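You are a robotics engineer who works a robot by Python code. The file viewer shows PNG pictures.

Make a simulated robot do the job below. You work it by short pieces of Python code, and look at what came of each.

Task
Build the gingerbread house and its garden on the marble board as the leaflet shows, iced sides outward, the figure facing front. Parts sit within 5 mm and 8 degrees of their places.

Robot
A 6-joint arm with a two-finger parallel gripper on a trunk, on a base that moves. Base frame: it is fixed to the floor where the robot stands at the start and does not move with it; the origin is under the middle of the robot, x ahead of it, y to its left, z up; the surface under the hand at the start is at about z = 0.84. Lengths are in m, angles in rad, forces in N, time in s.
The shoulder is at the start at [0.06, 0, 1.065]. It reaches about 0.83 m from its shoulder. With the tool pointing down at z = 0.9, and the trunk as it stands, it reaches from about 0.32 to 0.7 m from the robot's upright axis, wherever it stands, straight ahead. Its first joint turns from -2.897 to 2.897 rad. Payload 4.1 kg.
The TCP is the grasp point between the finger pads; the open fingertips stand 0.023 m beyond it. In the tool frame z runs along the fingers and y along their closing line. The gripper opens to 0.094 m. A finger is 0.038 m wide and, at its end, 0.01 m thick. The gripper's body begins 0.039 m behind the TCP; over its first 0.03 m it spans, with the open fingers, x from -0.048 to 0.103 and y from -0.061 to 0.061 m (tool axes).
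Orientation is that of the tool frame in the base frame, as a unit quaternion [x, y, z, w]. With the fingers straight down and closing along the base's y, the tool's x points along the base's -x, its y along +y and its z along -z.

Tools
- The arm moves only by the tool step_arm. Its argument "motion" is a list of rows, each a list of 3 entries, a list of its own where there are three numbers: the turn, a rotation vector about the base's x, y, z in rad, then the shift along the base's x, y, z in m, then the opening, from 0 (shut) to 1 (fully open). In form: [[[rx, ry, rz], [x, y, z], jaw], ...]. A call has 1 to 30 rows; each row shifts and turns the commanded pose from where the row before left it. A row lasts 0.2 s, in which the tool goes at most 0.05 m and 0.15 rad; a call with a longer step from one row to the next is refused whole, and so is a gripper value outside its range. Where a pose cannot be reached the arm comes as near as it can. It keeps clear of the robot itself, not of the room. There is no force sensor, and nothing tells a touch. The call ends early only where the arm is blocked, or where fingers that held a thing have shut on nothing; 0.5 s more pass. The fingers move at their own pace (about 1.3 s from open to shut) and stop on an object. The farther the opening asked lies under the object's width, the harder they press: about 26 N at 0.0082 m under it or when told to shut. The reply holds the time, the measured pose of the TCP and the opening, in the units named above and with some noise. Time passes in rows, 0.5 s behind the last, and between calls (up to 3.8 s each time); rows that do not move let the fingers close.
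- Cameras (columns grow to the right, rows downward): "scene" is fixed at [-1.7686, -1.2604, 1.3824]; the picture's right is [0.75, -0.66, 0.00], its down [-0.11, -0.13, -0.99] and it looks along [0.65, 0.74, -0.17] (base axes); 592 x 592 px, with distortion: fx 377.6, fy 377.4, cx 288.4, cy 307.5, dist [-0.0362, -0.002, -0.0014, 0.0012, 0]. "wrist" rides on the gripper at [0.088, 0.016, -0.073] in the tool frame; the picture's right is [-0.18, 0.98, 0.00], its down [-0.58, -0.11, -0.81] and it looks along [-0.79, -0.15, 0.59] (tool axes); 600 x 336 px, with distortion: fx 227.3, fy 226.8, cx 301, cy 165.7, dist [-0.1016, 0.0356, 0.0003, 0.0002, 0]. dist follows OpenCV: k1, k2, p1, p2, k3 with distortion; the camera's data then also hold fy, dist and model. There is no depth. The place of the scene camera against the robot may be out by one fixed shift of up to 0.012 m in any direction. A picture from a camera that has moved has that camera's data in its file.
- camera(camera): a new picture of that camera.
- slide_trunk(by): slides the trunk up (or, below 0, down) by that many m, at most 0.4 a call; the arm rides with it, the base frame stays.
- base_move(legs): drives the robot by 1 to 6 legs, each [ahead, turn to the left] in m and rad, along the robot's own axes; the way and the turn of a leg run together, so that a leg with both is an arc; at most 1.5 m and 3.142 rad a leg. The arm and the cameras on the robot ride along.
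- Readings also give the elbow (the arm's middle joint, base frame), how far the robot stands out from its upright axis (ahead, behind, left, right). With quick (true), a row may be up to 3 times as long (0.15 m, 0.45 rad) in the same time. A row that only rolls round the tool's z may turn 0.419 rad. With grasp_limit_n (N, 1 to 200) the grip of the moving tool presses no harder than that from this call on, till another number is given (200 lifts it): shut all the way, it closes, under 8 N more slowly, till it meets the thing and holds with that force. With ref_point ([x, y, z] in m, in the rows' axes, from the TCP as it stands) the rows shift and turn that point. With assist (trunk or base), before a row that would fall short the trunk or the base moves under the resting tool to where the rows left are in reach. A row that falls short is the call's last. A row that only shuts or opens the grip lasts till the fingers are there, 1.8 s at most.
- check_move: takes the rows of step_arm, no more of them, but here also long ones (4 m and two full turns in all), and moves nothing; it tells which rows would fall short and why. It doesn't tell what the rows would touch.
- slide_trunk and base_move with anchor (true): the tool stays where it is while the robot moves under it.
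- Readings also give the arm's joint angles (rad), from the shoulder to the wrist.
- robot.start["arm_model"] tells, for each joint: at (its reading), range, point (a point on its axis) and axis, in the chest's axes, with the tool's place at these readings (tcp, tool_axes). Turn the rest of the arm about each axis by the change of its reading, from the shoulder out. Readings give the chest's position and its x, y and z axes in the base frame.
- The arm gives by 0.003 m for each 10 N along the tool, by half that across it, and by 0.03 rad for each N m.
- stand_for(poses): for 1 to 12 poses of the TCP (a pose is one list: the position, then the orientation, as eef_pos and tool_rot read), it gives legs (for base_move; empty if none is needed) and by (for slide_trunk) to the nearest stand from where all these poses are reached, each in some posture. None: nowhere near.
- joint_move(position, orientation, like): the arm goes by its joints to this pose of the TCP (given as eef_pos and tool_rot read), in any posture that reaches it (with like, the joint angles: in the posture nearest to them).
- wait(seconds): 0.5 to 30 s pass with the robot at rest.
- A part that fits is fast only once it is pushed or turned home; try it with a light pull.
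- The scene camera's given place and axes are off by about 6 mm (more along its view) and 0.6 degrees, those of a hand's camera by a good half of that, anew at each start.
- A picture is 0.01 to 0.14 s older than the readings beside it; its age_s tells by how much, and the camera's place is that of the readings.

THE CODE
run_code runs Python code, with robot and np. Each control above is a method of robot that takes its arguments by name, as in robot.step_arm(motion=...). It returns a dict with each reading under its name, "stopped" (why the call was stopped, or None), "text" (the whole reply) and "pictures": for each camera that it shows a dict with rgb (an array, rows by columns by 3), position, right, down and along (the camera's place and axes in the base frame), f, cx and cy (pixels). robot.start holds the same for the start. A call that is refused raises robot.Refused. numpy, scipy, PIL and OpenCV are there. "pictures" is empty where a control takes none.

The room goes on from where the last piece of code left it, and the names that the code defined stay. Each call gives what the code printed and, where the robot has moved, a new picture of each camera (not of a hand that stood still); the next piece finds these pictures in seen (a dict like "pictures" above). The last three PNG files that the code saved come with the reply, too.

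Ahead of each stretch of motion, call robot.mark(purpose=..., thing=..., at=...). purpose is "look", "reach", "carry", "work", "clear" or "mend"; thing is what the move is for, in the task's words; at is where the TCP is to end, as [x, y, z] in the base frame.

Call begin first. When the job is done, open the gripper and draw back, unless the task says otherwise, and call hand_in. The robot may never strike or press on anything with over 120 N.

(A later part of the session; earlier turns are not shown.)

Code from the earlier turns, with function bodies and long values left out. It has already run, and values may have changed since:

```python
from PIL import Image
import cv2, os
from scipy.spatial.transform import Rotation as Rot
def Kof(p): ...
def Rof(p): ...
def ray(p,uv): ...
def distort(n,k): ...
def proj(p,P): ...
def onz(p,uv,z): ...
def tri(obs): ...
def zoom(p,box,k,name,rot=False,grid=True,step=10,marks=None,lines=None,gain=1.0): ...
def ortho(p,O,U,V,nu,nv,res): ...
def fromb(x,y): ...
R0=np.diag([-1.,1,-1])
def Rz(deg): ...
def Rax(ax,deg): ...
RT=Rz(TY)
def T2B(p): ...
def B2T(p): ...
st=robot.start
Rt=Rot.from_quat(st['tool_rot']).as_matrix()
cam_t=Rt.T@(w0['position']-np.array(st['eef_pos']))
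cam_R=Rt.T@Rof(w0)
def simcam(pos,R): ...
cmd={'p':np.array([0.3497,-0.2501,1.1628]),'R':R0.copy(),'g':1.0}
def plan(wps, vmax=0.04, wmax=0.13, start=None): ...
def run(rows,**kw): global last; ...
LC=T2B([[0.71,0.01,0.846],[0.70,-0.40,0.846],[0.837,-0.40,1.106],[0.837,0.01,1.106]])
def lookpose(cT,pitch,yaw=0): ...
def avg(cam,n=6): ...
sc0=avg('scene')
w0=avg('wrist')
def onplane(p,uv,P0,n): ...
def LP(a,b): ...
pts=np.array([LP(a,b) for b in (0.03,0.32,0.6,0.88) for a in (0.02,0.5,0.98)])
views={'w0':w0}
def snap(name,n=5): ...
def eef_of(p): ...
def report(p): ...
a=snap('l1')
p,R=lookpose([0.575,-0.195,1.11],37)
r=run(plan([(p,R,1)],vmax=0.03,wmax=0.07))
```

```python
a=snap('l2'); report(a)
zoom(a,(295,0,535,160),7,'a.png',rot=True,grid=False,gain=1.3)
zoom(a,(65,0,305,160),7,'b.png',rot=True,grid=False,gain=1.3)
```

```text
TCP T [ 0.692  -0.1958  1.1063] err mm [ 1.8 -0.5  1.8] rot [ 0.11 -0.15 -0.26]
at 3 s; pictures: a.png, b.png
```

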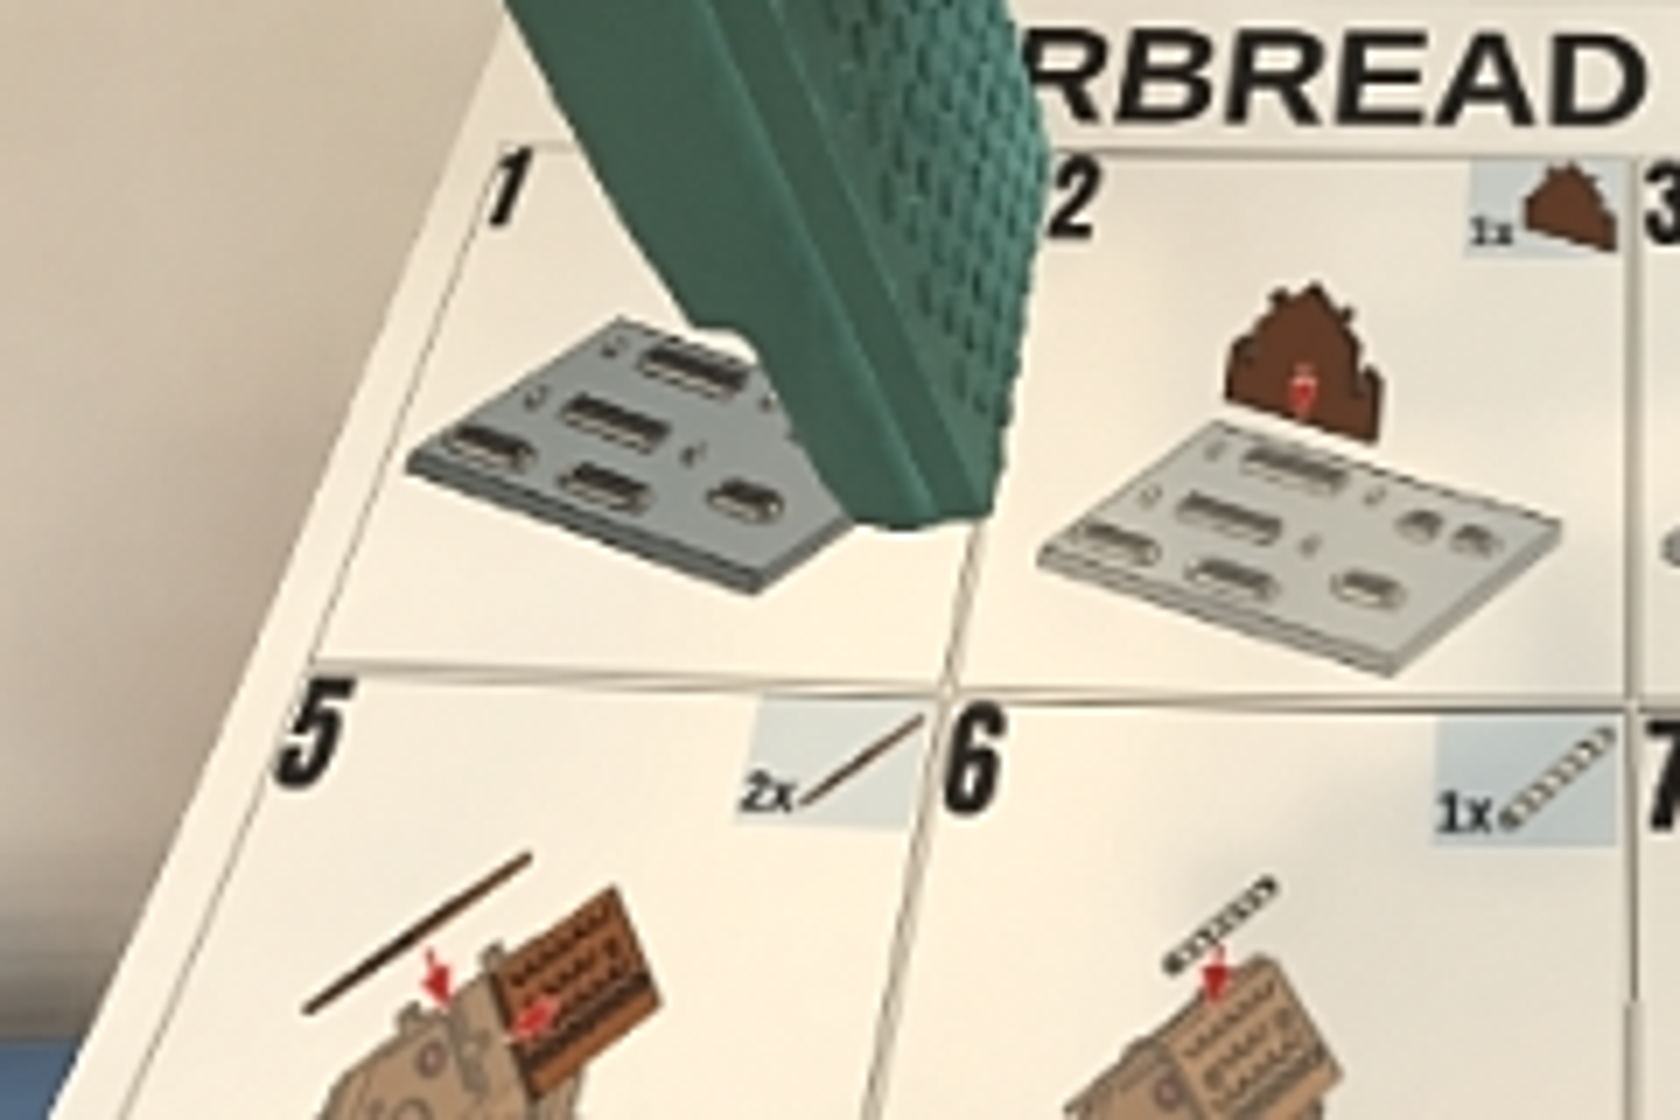

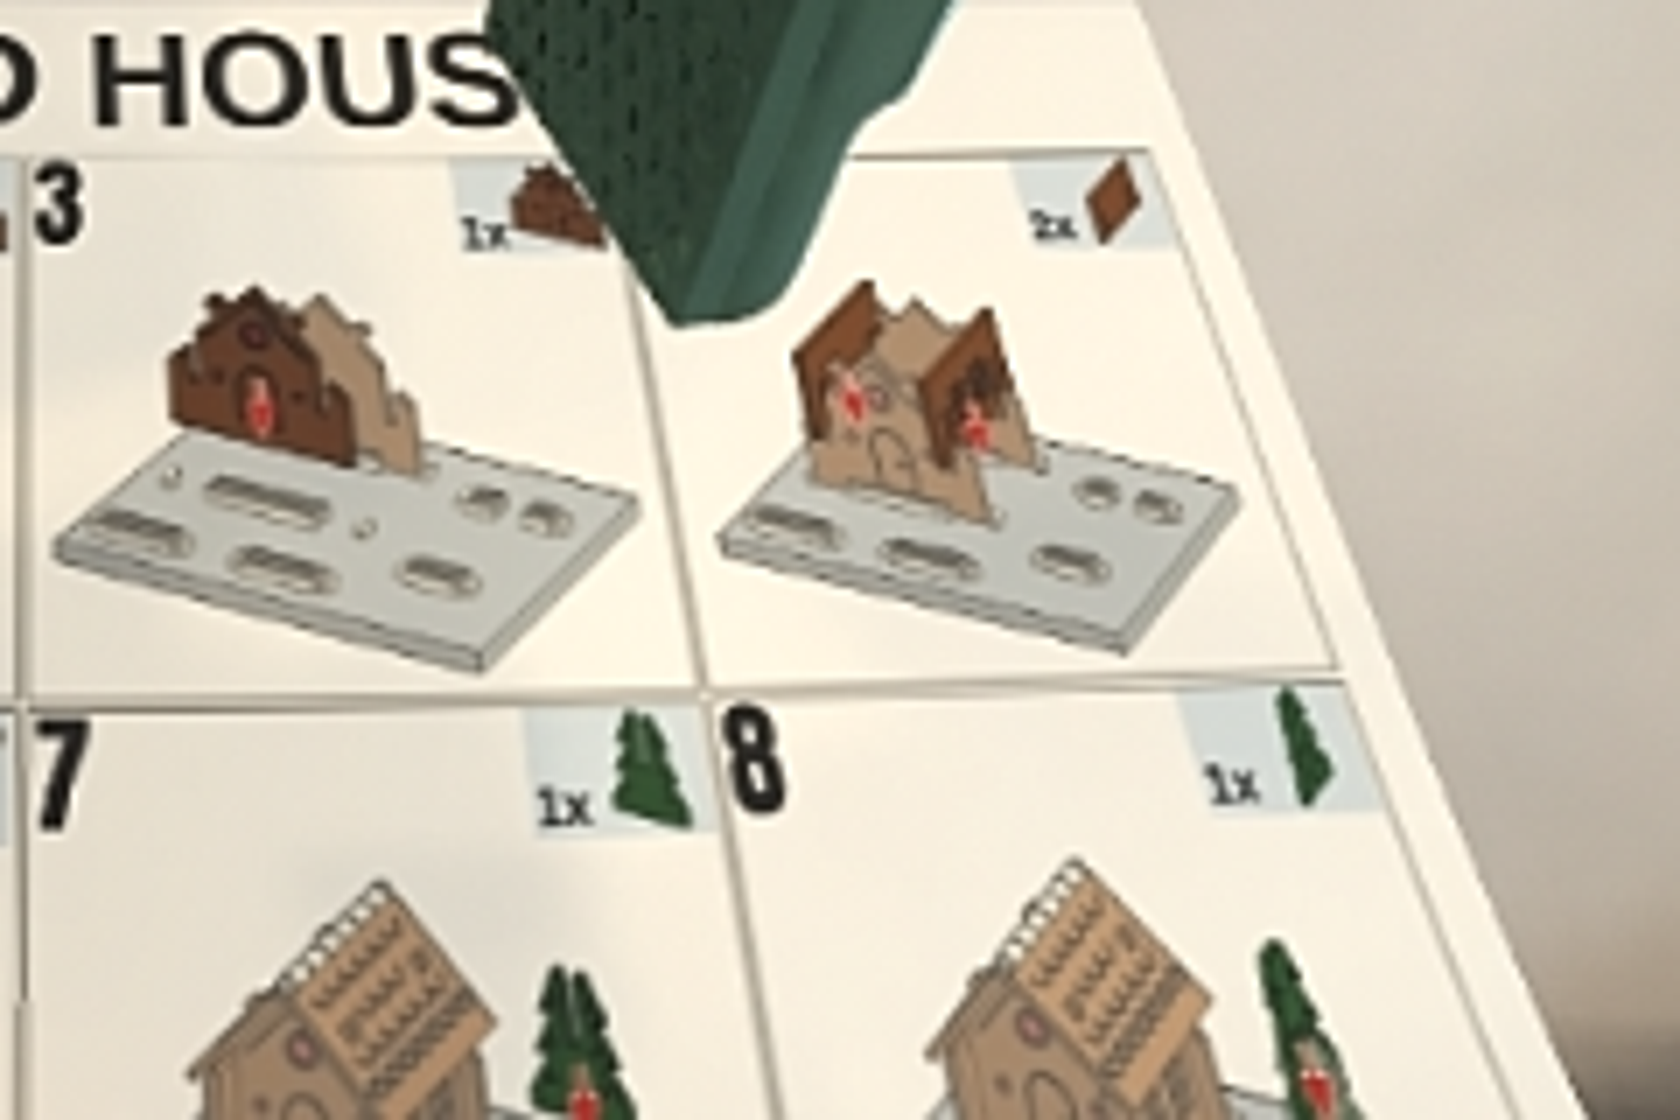

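```python
from scipy.ndimage import gaussian_filter1d
def RD(yaw): return RT@Rz(yaw)@R0
def flow(wps,v=0.042,w=0.13,vend=0.35,rnd=0.6):
    # wps in table frame: (pos,R,jaw); rounded corners, eased ends
    P=[cmd['p'].copy()];Rs=[cmd['R'].copy()];G=[cmd['g']]
    for a in wps:
        P.append(P[-1] if a[0] is None else T2B(a[0])); Rs.append(Rs[-1] if a[1] is None else a[1]); G.append(G[-1] if a[2] is None else a[2])
    D=[];K=40
    for i in range(len(wps)):
        rv=Rot.from_matrix(Rs[i+1]@Rs[i].T).as_rotvec(); dp=P[i+1]-P[i]
        vv=wps[i][3] if len(wps[i])>3 else v
        n=max(1,int(np.ceil(K*max(np.linalg.norm(dp)/vv,np.linalg.norm(rv)/w,abs(G[i+1]-G[i])/0.15))))
        D+= [np.r_[rv,dp,G[i+1]-G[i]]/n]*n
    D=np.array(D); pad=int(K*rnd*2)
    pos=np.vstack([P[0],P[0]+np.cumsum(D[:,3:6],0)]); gs=np.r_[G[0],G[0]+np.cumsum(D[:,6])]
    q=[Rot.from_matrix(Rs[0])]
    for d in D: q.append(Rot.from_rotvec(d[:3])*q[-1])
    q=np.array([a.as_quat() for a in q])
    for i in range(1,len(q)):
        if q[i]@q[i-1]<0:q[i]*=-1
    X=np.c_[pos,q,gs]; X=np.vstack([[X[0]]*pad,X,[X[-1]]*pad])
    X=gaussian_filter1d(X,K*rnd,axis=0,mode='nearest',truncate=2.0)
    a0=int(pad*0.5); n=int(np.ceil((len(X)-1-2*a0)/K))
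    idx=np.round(np.linspace(a0,len(X)-1-a0,n+1)).astype(int); idx[0]=0; idx[-1]=len(X)-1
    X=X[idx]; rows=[]
    for i in range(n):
        rv=(Rot.from_quat(X[i+1,3:7])*Rot.from_quat(X[i,3:7]).inv()).as_rotvec()
        rows.append([rv.tolist(),(X[i+1,:3]-X[i,:3]).tolist(),float(np.clip(round(X[i+1,7],4),0,1))])
    return rows
def go(wps,purpose=None,thing=None,kw={},**k):
    rows=flow(wps,**k)
    if len(rows)<=30:
        t=robot.check_move(motion=rows)['text']
        if 'every row is in reach' not in t: print('NOT RUN:',t); raise RuntimeError('reach')
    if purpose:
        end=cmd['p']+np.sum([r[1] for r in rows],0)
        robot.mark(purpose=purpose,thing=thing,at=end.round(4).tolist())
    print(len(rows),'rows')
    return run(rows,**kw)
r=go([([0.53,-0.25,1.03],RD(90),1)],'look','marble board')
```

```text
13 rows
t 6.2 T pos [ 0.5309 -0.2507  1.0313] err mm [ 0.9 -0.7  1.3] rot err deg [ 0.32  0.06 -0.15] grip 0.0939 stopped None
at 6 s; pictures: scene, wrist
```

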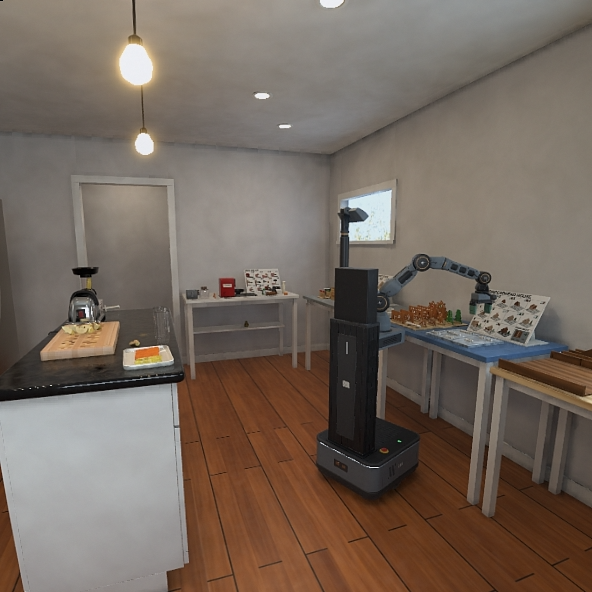

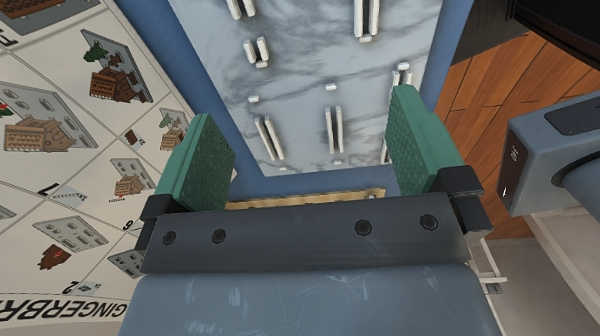

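```python
a=snap('b1'); report(a)
zoom(a,(0,0,600,220),3,'a.png',rot=True,step=20,gain=1.1)
```

```text
TCP T [ 0.5314 -0.2503  1.0315] err mm [ 1.4 -0.3  1.5] rot [ 0.27  0.01 -0.2 ]
at 6 s; pictures: a.png
```

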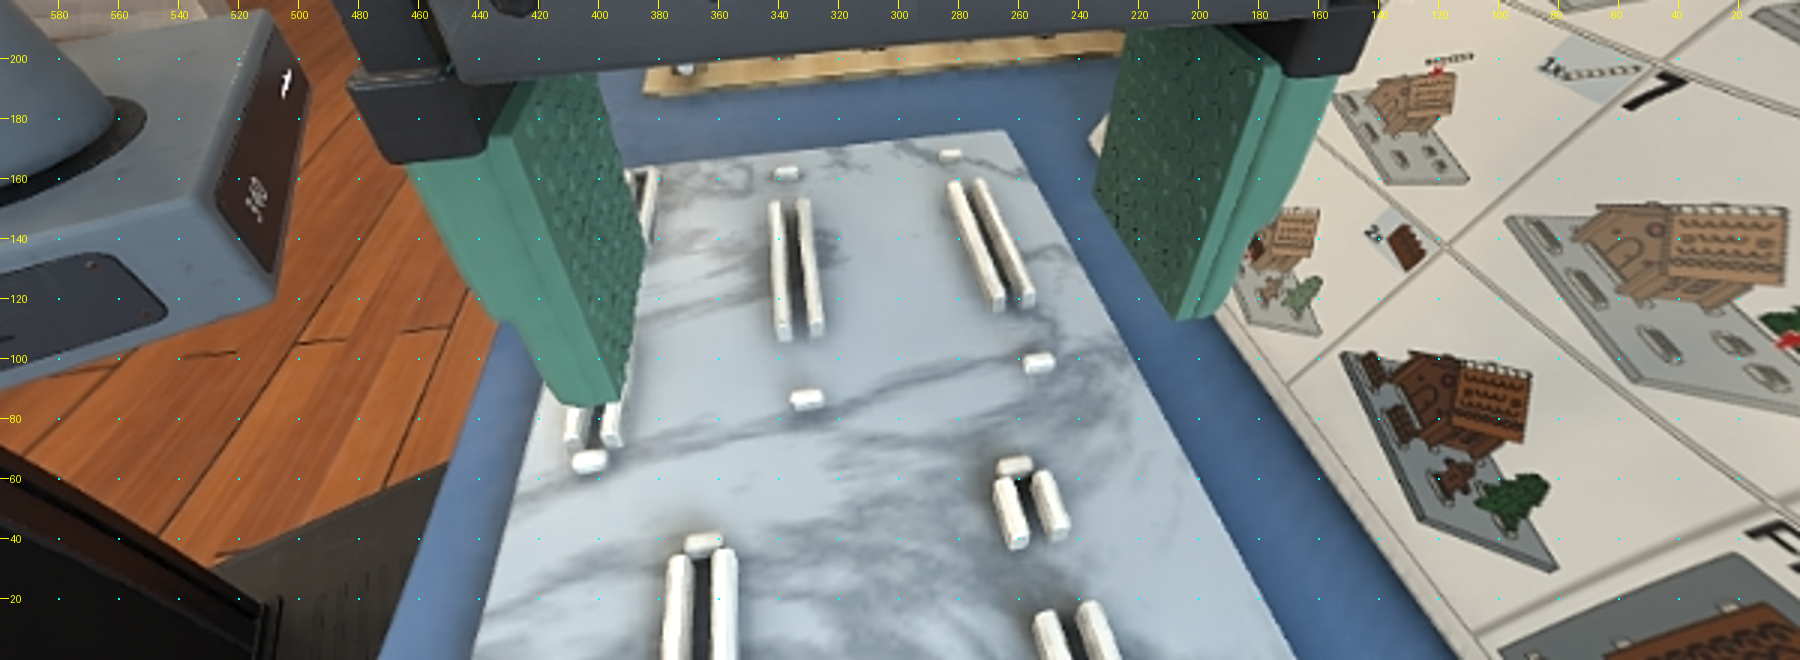

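```python
b1=views['b1']
def z3(x,y): return (600-x/3-.5,220-y/3-.5)
prs={'corner':((808,304),(1003,130)),'sBL':((830,352),(950,155)),'sBR':((1069,393),(1039,363)),'sFL':((780,489),(786,173)),'sFR':((1063,548),(806,399)),'treeL':((1141,440),(1014,466)),'figL':((1171,649),(703,544)),'trayc':((460,627),(643,95))}
for k,(a_,b_) in prs.items():
    X,e=tri([(w0,z3(*a_)),(b1,z3(*b_))]); print(k,B2T(X),e)
print('edge',B2T(onz(b1,[z3(378,658),z3(497,322)],0.84)))
print('shelf',tri([(b1,z3(272,300)),(sc0,(404,342))]),tri([(b1,z3(203,207)),(sc0,(404,330.5))]))
print(onz(b1,[z3(203,207),z3(272,10)],0.88))
def topview(p,u0,u1,v0,v1,z,res=0.0005):
    # picture: up = +u, left = +v
    return ortho(p,T2B([u1,v1,z]),T2B([0,-1,0]),T2B([-1,0,0]),int(round((v1-v0)/res)),int(round((u1-u0)/res)),res)
A=topview(w0,0.36,0.68,-0.35,0.05,0.852,0.0004);B=topview(b1,0.36,0.68,-0.35,0.05,0.852,0.0004)
Image.fromarray(np.hstack([A,B])).save('a.png')
```

```text
corner [0.6536 0.02   0.855 ] [array([0. , 0.6]), array([ 0.4, -0.5])]
sBL [ 0.6093 -0.0102  0.8619] [array([0. , 0.5]), array([ 0.4, -0.4])]
sBR [ 0.608  -0.1693  0.8629] [array([0.1, 0.7]), array([ 0.7, -0.7])]
sFL [ 0.5094 -0.0093  0.8616] [array([0.1, 0.6]), array([ 0.4, -0.4])]
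sFR [ 0.5078 -0.168   0.8625] [array([0.3, 0.7]), array([ 0.7, -0.6])]
treeL [ 0.5821 -0.2131  0.8627] [array([0.3, 0.8]), array([ 0.9, -0.9])]
figL [ 0.4676 -0.2211  0.8628] [array([0.2, 0.4]), array([ 0.4, -0.4])]
trayc [0.4067 0.1336 0.8447] [array([-0.,  1.]), array([ 0.4, -0.4])]
edge [[ 0.354  -0.2309  0.84  ]
 [ 0.3547 -0.0792  0.84  ]]
shelf (array([ 0.1723, -0.0797,  0.807 ]), [array([-0.4, -0.7]), array([-0.1, -0.2])]) (array([ 0.1727, -0.0752,  0.8769]), [array([-0.7, -1.2]), array([-0.1, -0.3])])
[[ 0.1735 -0.0766  0.88  ]
 [ 0.1758  0.2504  0.88  ]]
at 6 s; pictures: a.png
```

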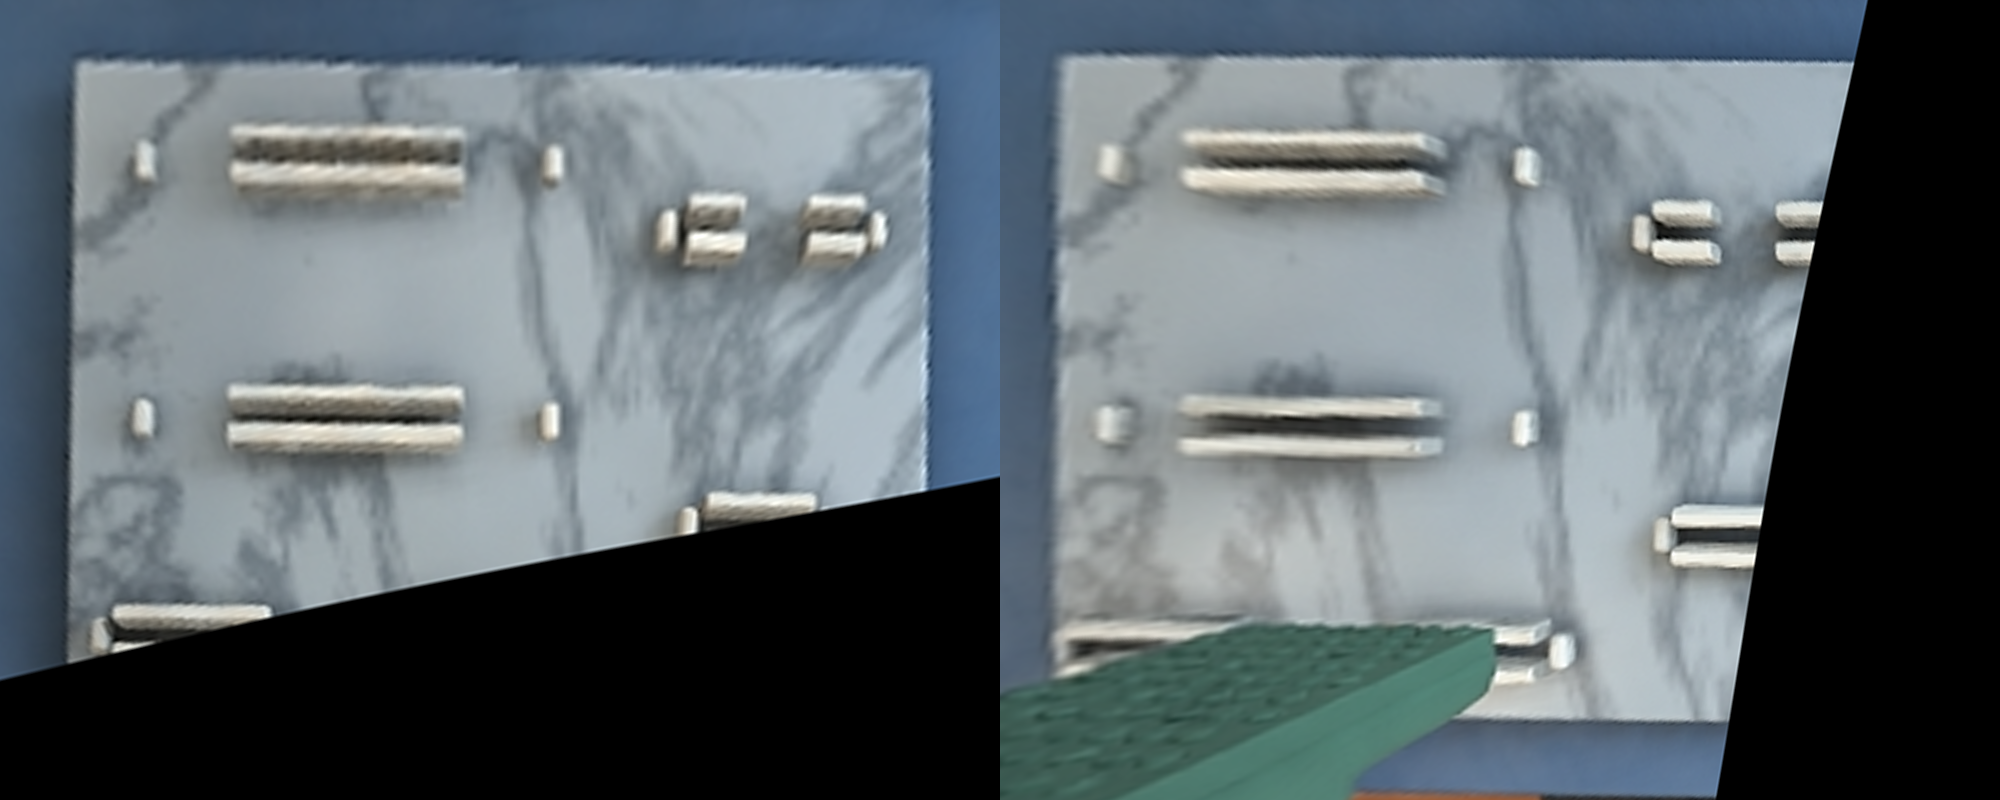

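```python
print(onz(b1,[z3(272,300),z3(312,90)],0.807), onz(b1,[z3(147,115),z3(180,25)],0.88))
zoom(b1,(440,60,600,260),6,'a.png',rot=True,step=20,gain=1.3)
def pose7(pT,R): return T2B(pT).tolist()+Rot.from_matrix(R).as_quat().tolist()
poses=[pose7([0.81,0.37,0.96],RD(90)),pose7([0.81,0.37,1.05],RD(90)),pose7([0.608,-0.09,0.97],RD(-90)),pose7([0.58,-0.255,0.94],RD(90)),pose7([0.445,0.21,0.875],RD(90))]
print(robot.stand_for(poses=poses)['text'])
# gable apexes from the scene picture, assuming they stand in the left column of the tray
for v in (0.35,0.365,0.38):
    print(v,B2T(onplane(sc0,[(432.3,300.7),(441,299.5)],T2B([0,v,0]),T2B([0,1,0]))))
print(B2T(onplane(sc0,[(449.3,309.5),(457.5,309)],T2B([0,0.19,0]),T2B([0,1,0]))))
print(B2T(tri([(w0,z3(668,73)),(sc0,(457.5,309))])[0]),B2T(tri([(w0,z3(668,73)),(views['l1'],(577,138))])[0]))
```

```text
[[ 0.1715 -0.0772  0.807 ]
 [ 0.1769  0.2294  0.807 ]] [[0.123  0.072  0.88  ]
 [0.1102 0.2569 0.88  ]]
legs: None
by: None
0.35 [[0.6726 0.35   0.9787]
 [0.7487 0.35   0.9838]]
0.365 [[0.685  0.365  0.9759]
 [0.7617 0.365  0.981 ]]
0.38 [[0.6975 0.38   0.9732]
 [0.7747 0.38   0.9783]]
[[0.6858 0.19   0.9406]
 [0.7558 0.19   0.94  ]]
[0.7743 0.188  0.9485] [0.8047 0.1906 0.9479]
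at 6 s; pictures: scene, wrist, a.png
```

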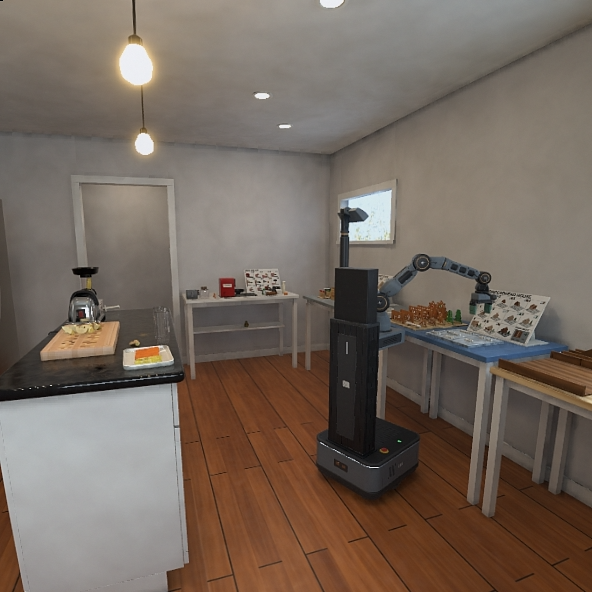

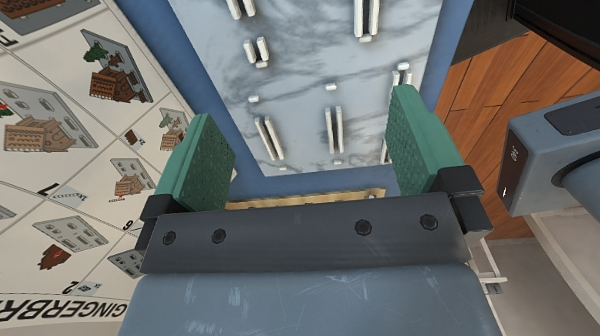

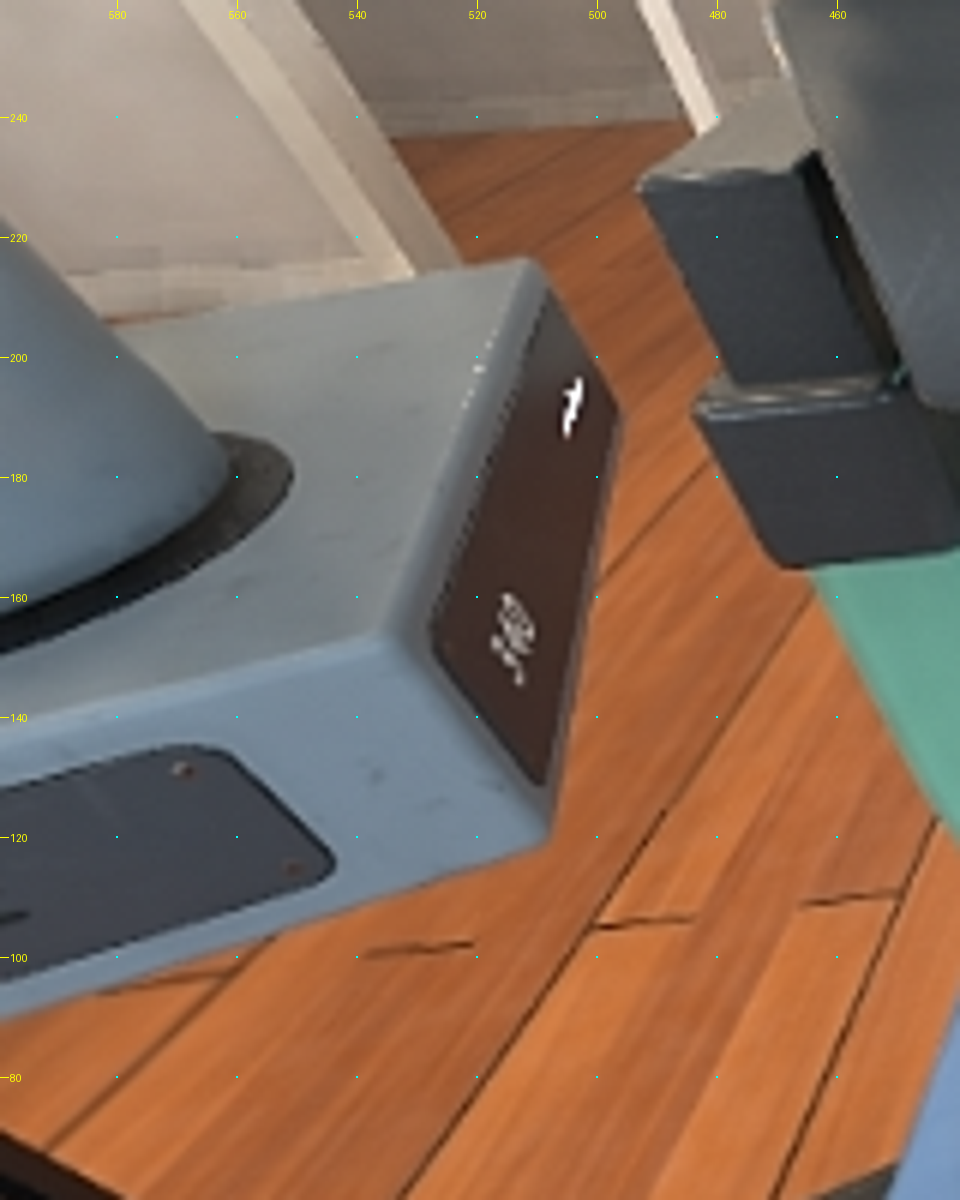

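```python
def chk(pT,R,via=None):
    rows=[];p,Rr=cmd['p'],cmd['R']
    for q,Q in (via or [])+[(pT,R)]:
        rows.append([Rot.from_matrix(Q@Rr.T).as_rotvec().tolist(),(T2B(q)-p).tolist(),cmd['g']]);p,Rr=T2B(q),Q
    return robot.check_move(motion=rows)['text']
S=B2T([0.061,0,0])
for z in (0.965,1.08):
    for d in (0.60,0.615,0.63,0.645,0.66):
        print(z,d,chk([S[0]+d,S[1],z],RD(75))[:170].replace('\n',' '))
for d in (0.27,0.255,0.24,0.225):
    print(d,chk([S[0]+d,S[1],0.87],RD(90),via=[([S[0]+d+.05,S[1],1.0],RD(90))])[:260].replace('\n',' '))
print(B2T(onz(w0,[(511,56),(477,91),(452,117),(422,77),(371,149),(359,165),(537,100)],0.847)))
```

```text
0.965 0.6 every row is in reach
0.965 0.615 every row is in reach
0.965 0.63 every row is in reach
0.965 0.645 every row is in reach
0.965 0.66 would fall short: row 1 (row 1: the arm is stretched; short by 0.023 m and 0.017 rad; no clear posture reaches the last pose from here; it does with the base 0.1 m ahead 
1.08 0.6 every row is in reach
1.08 0.615 every row is in reach
1.08 0.63 would fall short: row 1 (row 1: the arm is stretched; short by 0.011 m and 0.0 rad; the last pose is in reach with the trunk moved by 0.05 m; with assist the robot looks 
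1.08 0.645 would fall short: row 1 (row 1: the arm is stretched; short by 0.039 m and 0.035 rad; no clear posture reaches the last pose from here; it does with the base 0.1 m ahead 
1.08 0.66 would fall short: row 1 (row 1: the arm is stretched; short by 0.065 m and 0.052 rad; no clear posture reaches the last pose from here; it does with the base 0.1 m ahead 
0.27 every row is in reach
0.255 every row is in reach
0.24 would fall short: row 2 (row 2: joint 3 at its end (1 is at the shoulder); short by 0.035 m and 0.0 rad; the last pose is in reach with the trunk moved by -0.15 m; with assist the robot looks for a place from which the rows are in reach)
0.225 would fall short: row 2 (row 2: joint 3 at its end (1 is at the shoulder); short by 0.069 m and 0.0 rad; the last pose is in reach with the trunk moved by -0.15 m; with assist the robot looks for a place from which the rows are in reach)
[[0.44   0.2998 0.847 ]
 [0.5172 0.2993 0.847 ]
 [0.5912 0.2982 0.847 ]
 [0.5171 0.1646 0.847 ]
 [0.7386 0.1616 0.847 ]
 [0.8123 0.1592 0.847 ]
 [0.5056 0.4503 0.847 ]]
at 6 s; pictures: scene, wrist
```

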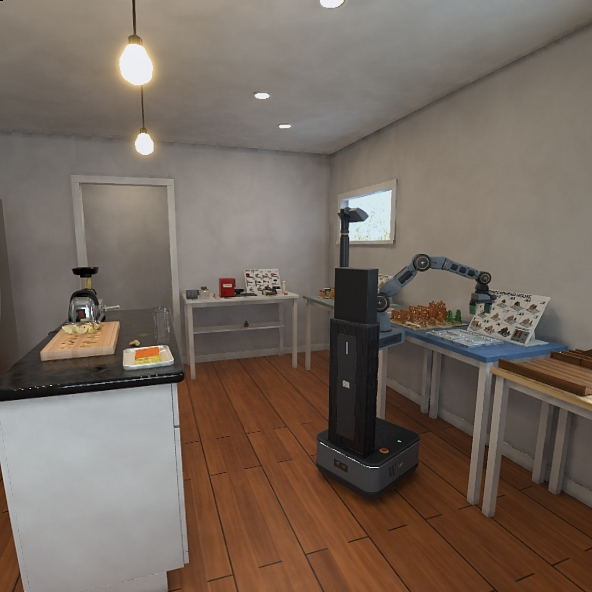

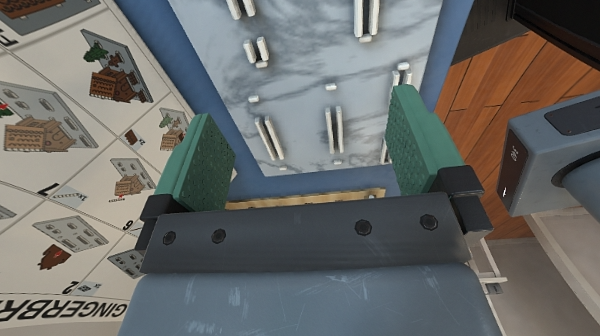

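```python
th=np.radians(42.4); L=0.258; Rr=L/th
h0=np.radians(22.6); hs=np.linspace(h0,h0+th,20)
bu=Rr*(np.sin(hs)-np.sin(h0)); bv=Rr*(np.cos(h0)-np.cos(hs))
print('corner max',(bu+0.176*np.cos(hs)+0.08*np.sin(hs)).max(),'S',bu[-1]+0.06*np.cos(hs[-1]),bv[-1]+0.06*np.sin(hs[-1]))
robot.mark(purpose='reach',thing='back gable wall',at=T2B([0.80,0.37,0.97]).round(3).tolist())
r=robot.base_move(legs=[[L,float(th)]],anchor=True); last=r
print(r['text'])
```

```text
corner max 0.3288795562274145 S 0.20735121490256136 0.2289045527332016
clock: 13.1
eef_pos: [0.3935, -0.435, 1.0302]
tool_rot: [-0.558, 0.83, -0.002, 0.001]
grip_width: 0.0939
joint angles: [2.114, 0.77, 0.0, 1.073, 0.002, 1.295, -2.552]
elbow: [0.3267, -0.1097, 1.261]
trunk travel left (down, up): [-0.495, 0.095]
robot x, y, heading: [0.2344, 0.0899, 0.746]
stands out: [0.26, 0.352, 0.272, 0.559]
chest position: [0.2335, 0.0892, 1.0643]
chest axes: [[0.7358, 0.6772, 0.0002], [-0.6772, 0.7358, 0.0001], [-0.0001, -0.0002, 1.0]]
at 13 s; pictures: scene, wrist
```

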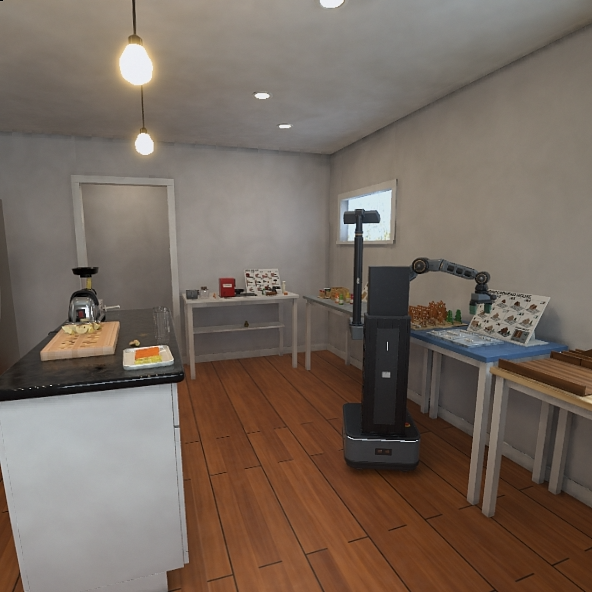

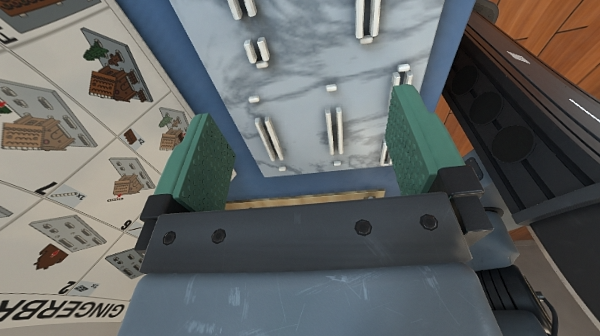

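```python
b2=snap('b2'); report(b2)
def gray(a): return cv2.cvtColor(np.clip(a,0,255).astype(np.uint8),cv2.COLOR_RGB2GRAY).astype(np.float32)
def shift(A,B):
    M=np.eye(2,3,dtype=np.float32)
    cc,M=cv2.findTransformECC(gray(A),gray(B),M,cv2.MOTION_TRANSLATION,(3,100,1e-6),None,3)
    return M[:,2],cc
for box in [(0.48,0.65,-0.2,-0.02),(0.45,0.62,-0.25,-0.2)]:
    print(shift(topview(b1,*box,0.858),topview(b2,*box,0.858)))
for nm,pT,y in [('fig',[0.468,-0.25,0.91],90),('fig',[0.468,-0.25,0.91],-90),('fence',[0.42,-0.155,0.89],90),('fence',[0.42,-0.155,0.89],-90),('fence',[0.42,-0.025,0.89],90),('fence',[0.42,-0.025,0.89],-90),('gab',[0.815,0.375,0.965],90),('stick',[0.445,0.215,0.875],90),('stick',[0.445,0.215,0.875],-90),('wall',[0.443,0.375,0.92],90),('wall',[0.443,0.375,0.92],-90)]:
    print(nm,y,chk(pT,RD(y),via=[([0.53,-0.1,1.05],RD(0)),([min(pT[0]+0.02,0.78),pT[1],1.05],RD(y))])[:200])
```

```text
TCP T [ 0.531  -0.2496  1.0301] err mm [1.  0.4 0.1] rot [ 0.03 -0.09  0.3 ]
(array([-0.2238,  2.7321], dtype=float32), 0.9522507487901022)
(array([-0.7286,  2.0122], dtype=float32), 0.9768413058641235)
fig 90 every row is in reach
fig -90 every row is in reach
fence 90 every row is in reach
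fence -90 every row is in reach
fence 90 every row is in reach
fence -90 every row is in reach
gab 90 every row is in reach
stick 90 would fall short: row 3 (row 3: joint 3 at its end (1 is at the shoulder); short by 0.071 m and 0.0 rad; the last pose is in reach with the trunk moved by -0.1 m; with assist the robot looks for a pla
stick -90 would fall short: row 3 (row 3: joint 3 at its end (1 is at the shoulder); short by 0.066 m and 0.0 rad; the last pose is in reach with the trunk moved by -0.1 m; with assist the robot looks for a pla
wall 90 every row is in reach
wall -90 every row is in reach
at 13 s; pictures: scene, wrist
```

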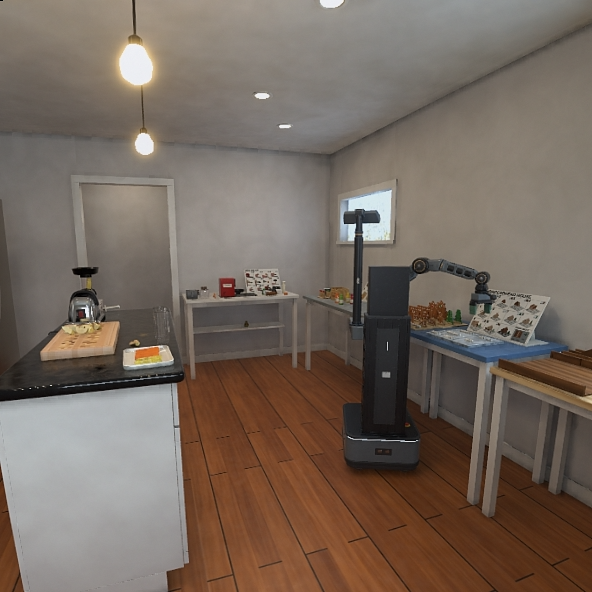

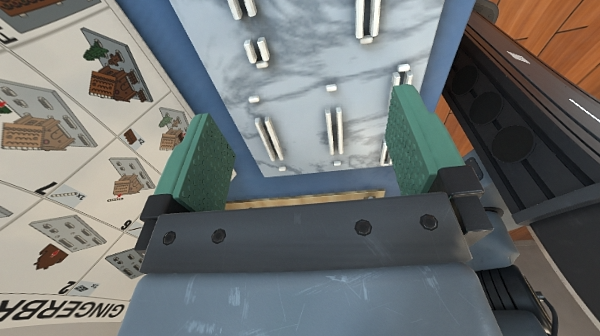

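```python
GM=[(118,336),(142,274),(139,270),(134,247),(140,213),(150,194),(155,193),(170,152),(195,114),(210,112),(237,154),(225,209),(400,195),(384,140),(392,85),(413,83),(436,113),(467,165),(484,192),(494,229),(470,260),(504,336)]
gmask=np.ones((336,600),np.uint8); cv2.fillPoly(gmask,[np.array(GM,np.int32)],0)
def seg(P,n=8,close=True):
    P=np.array(P,float); 
    if close: P=np.vstack([P,P[:1]])
    return np.vstack([np.linspace(P[i],P[i+1],n) for i in range(len(P)-1)])
def rect(u,v,w,h): return [[u,v-w/2,0.847],[u,v+w/2,0.847],[u,v+w/2,0.847+h],[u,v-w/2,0.847+h]]
def gab(u,v): return [[u,v-.075,0.847],[u,v+.075,0.847],[u,v+.075,0.9],[u,v,0.98],[u,v-.075,0.9]]
us=0.443+0.074*np.arange(6)
mod=[rect(us[0],.375,.15,.07),rect(us[1],.375,.15,.07),rect(us[2],.375,.15,.1),rect(us[3],.375,.15,.1),gab(us[4],.375),gab(us[5],.375),rect(us[1],.195,.06,.04),rect(us[2],.195,.06,.04),rect(us[3],.195,.05,.07),rect(us[4],.195,.07,.09),rect(us[5],.195,.07,.1)]
def sim(pT,R,mod=mod):
    p=simcam(T2B(pT),R); im=np.full((336,600,3),230,np.uint8)
    order=sorted(range(len(mod)),key=lambda i:-abs(mod[i][0][0]-B2T(p['position'])[0]))
    for i in order:
        P=T2B(seg(mod[i])); c=(P-p['position'])@Rof(p)
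        if c[:,2].min()<0.02: continue
        q=np.clip(proj(p,P),-2000,2000).astype(np.int32); cv2.fillPoly(im,[q],(200,120+10*i,60)); cv2.polylines(im,[q],True,(0,0,0))
    im[gmask==0]//=3
    return im[:230]
c=[([0.58,0.30,1.07],RD(20)),([0.62,0.33,1.07],RD(25)),([0.66,0.33,1.06],RD(45)),([0.6,0.2,1.08],RD(60)),([0.66,0.3,1.07],RD(90)),([0.72,0.33,1.06],RD(90))]
ims=[sim(*a) for a in c]
Image.fromarray(np.vstack([np.hstack(ims[:3]),np.hstack(ims[3:])])).save('a.png')
```

```text
at 13 s; pictures: a.png
```

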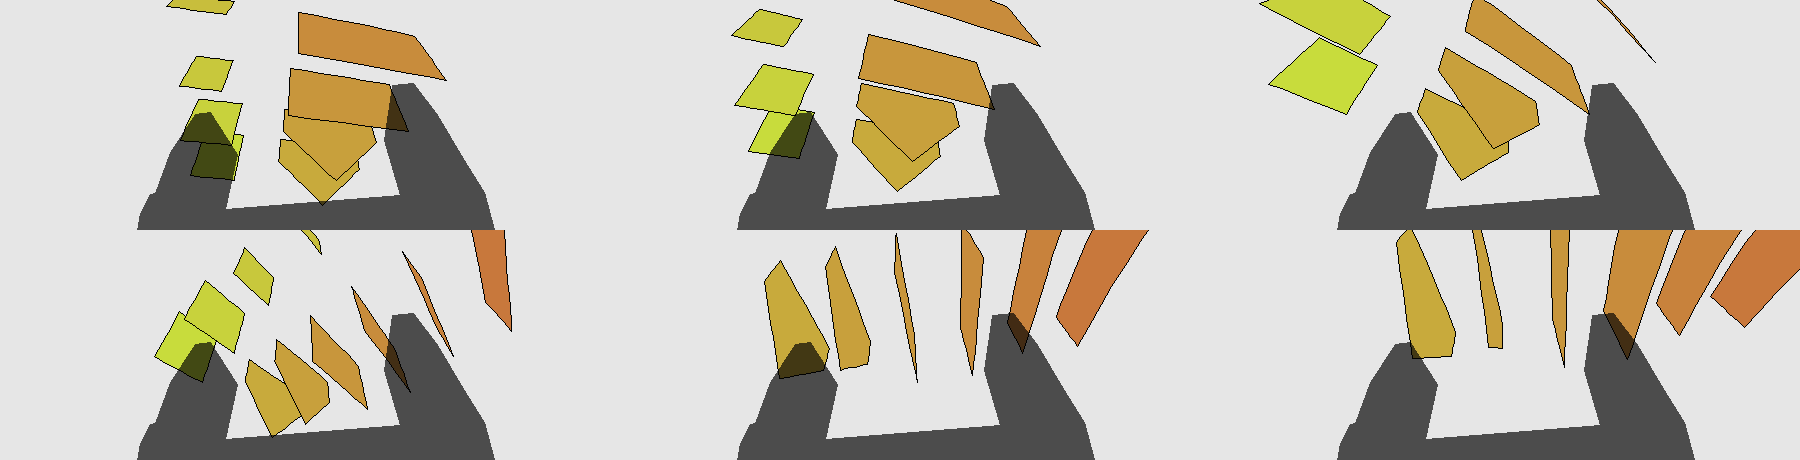

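```python
r=go([([0.64,0.33,1.06],RD(32),1)],'reach','back gable wall')
```

```text
16 rows
t 16.7 T pos [0.6399 0.3288 1.0588] err mm [-0.1 -1.2 -1.2] rot err deg [-0.21  0.15  0.12] grip 0.0939 stopped None
at 17 s; pictures: scene, wrist
```

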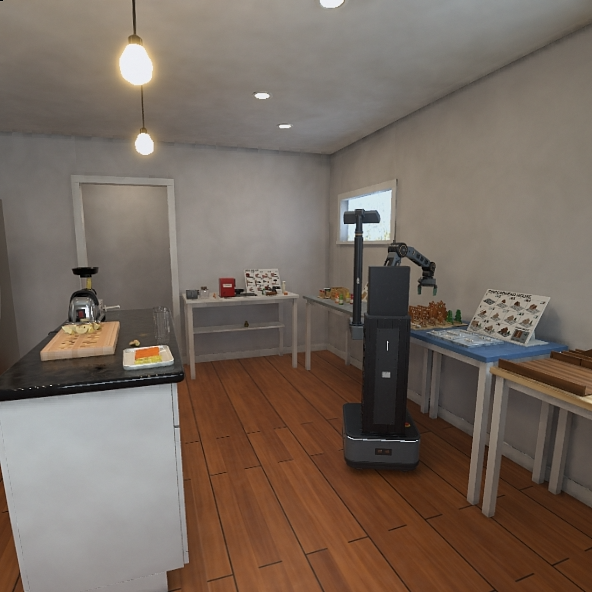

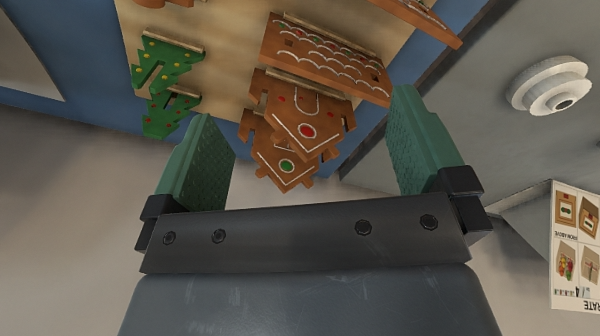

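```python
t1=snap('t1'); report(t1)
zoom(t1,(200,0,440,210),7,'a.png',rot=True,step=10,gain=1.3)
zoom(t1,(20,0,260,160),7,'b.png',rot=True,step=10,gain=1.3)
```

```text
TCP T [0.6397 0.3289 1.0592] err mm [-0.3 -1.1 -0.8] rot [-0.34  0.04  0.02]
at 17 s; pictures: a.png, b.png
```

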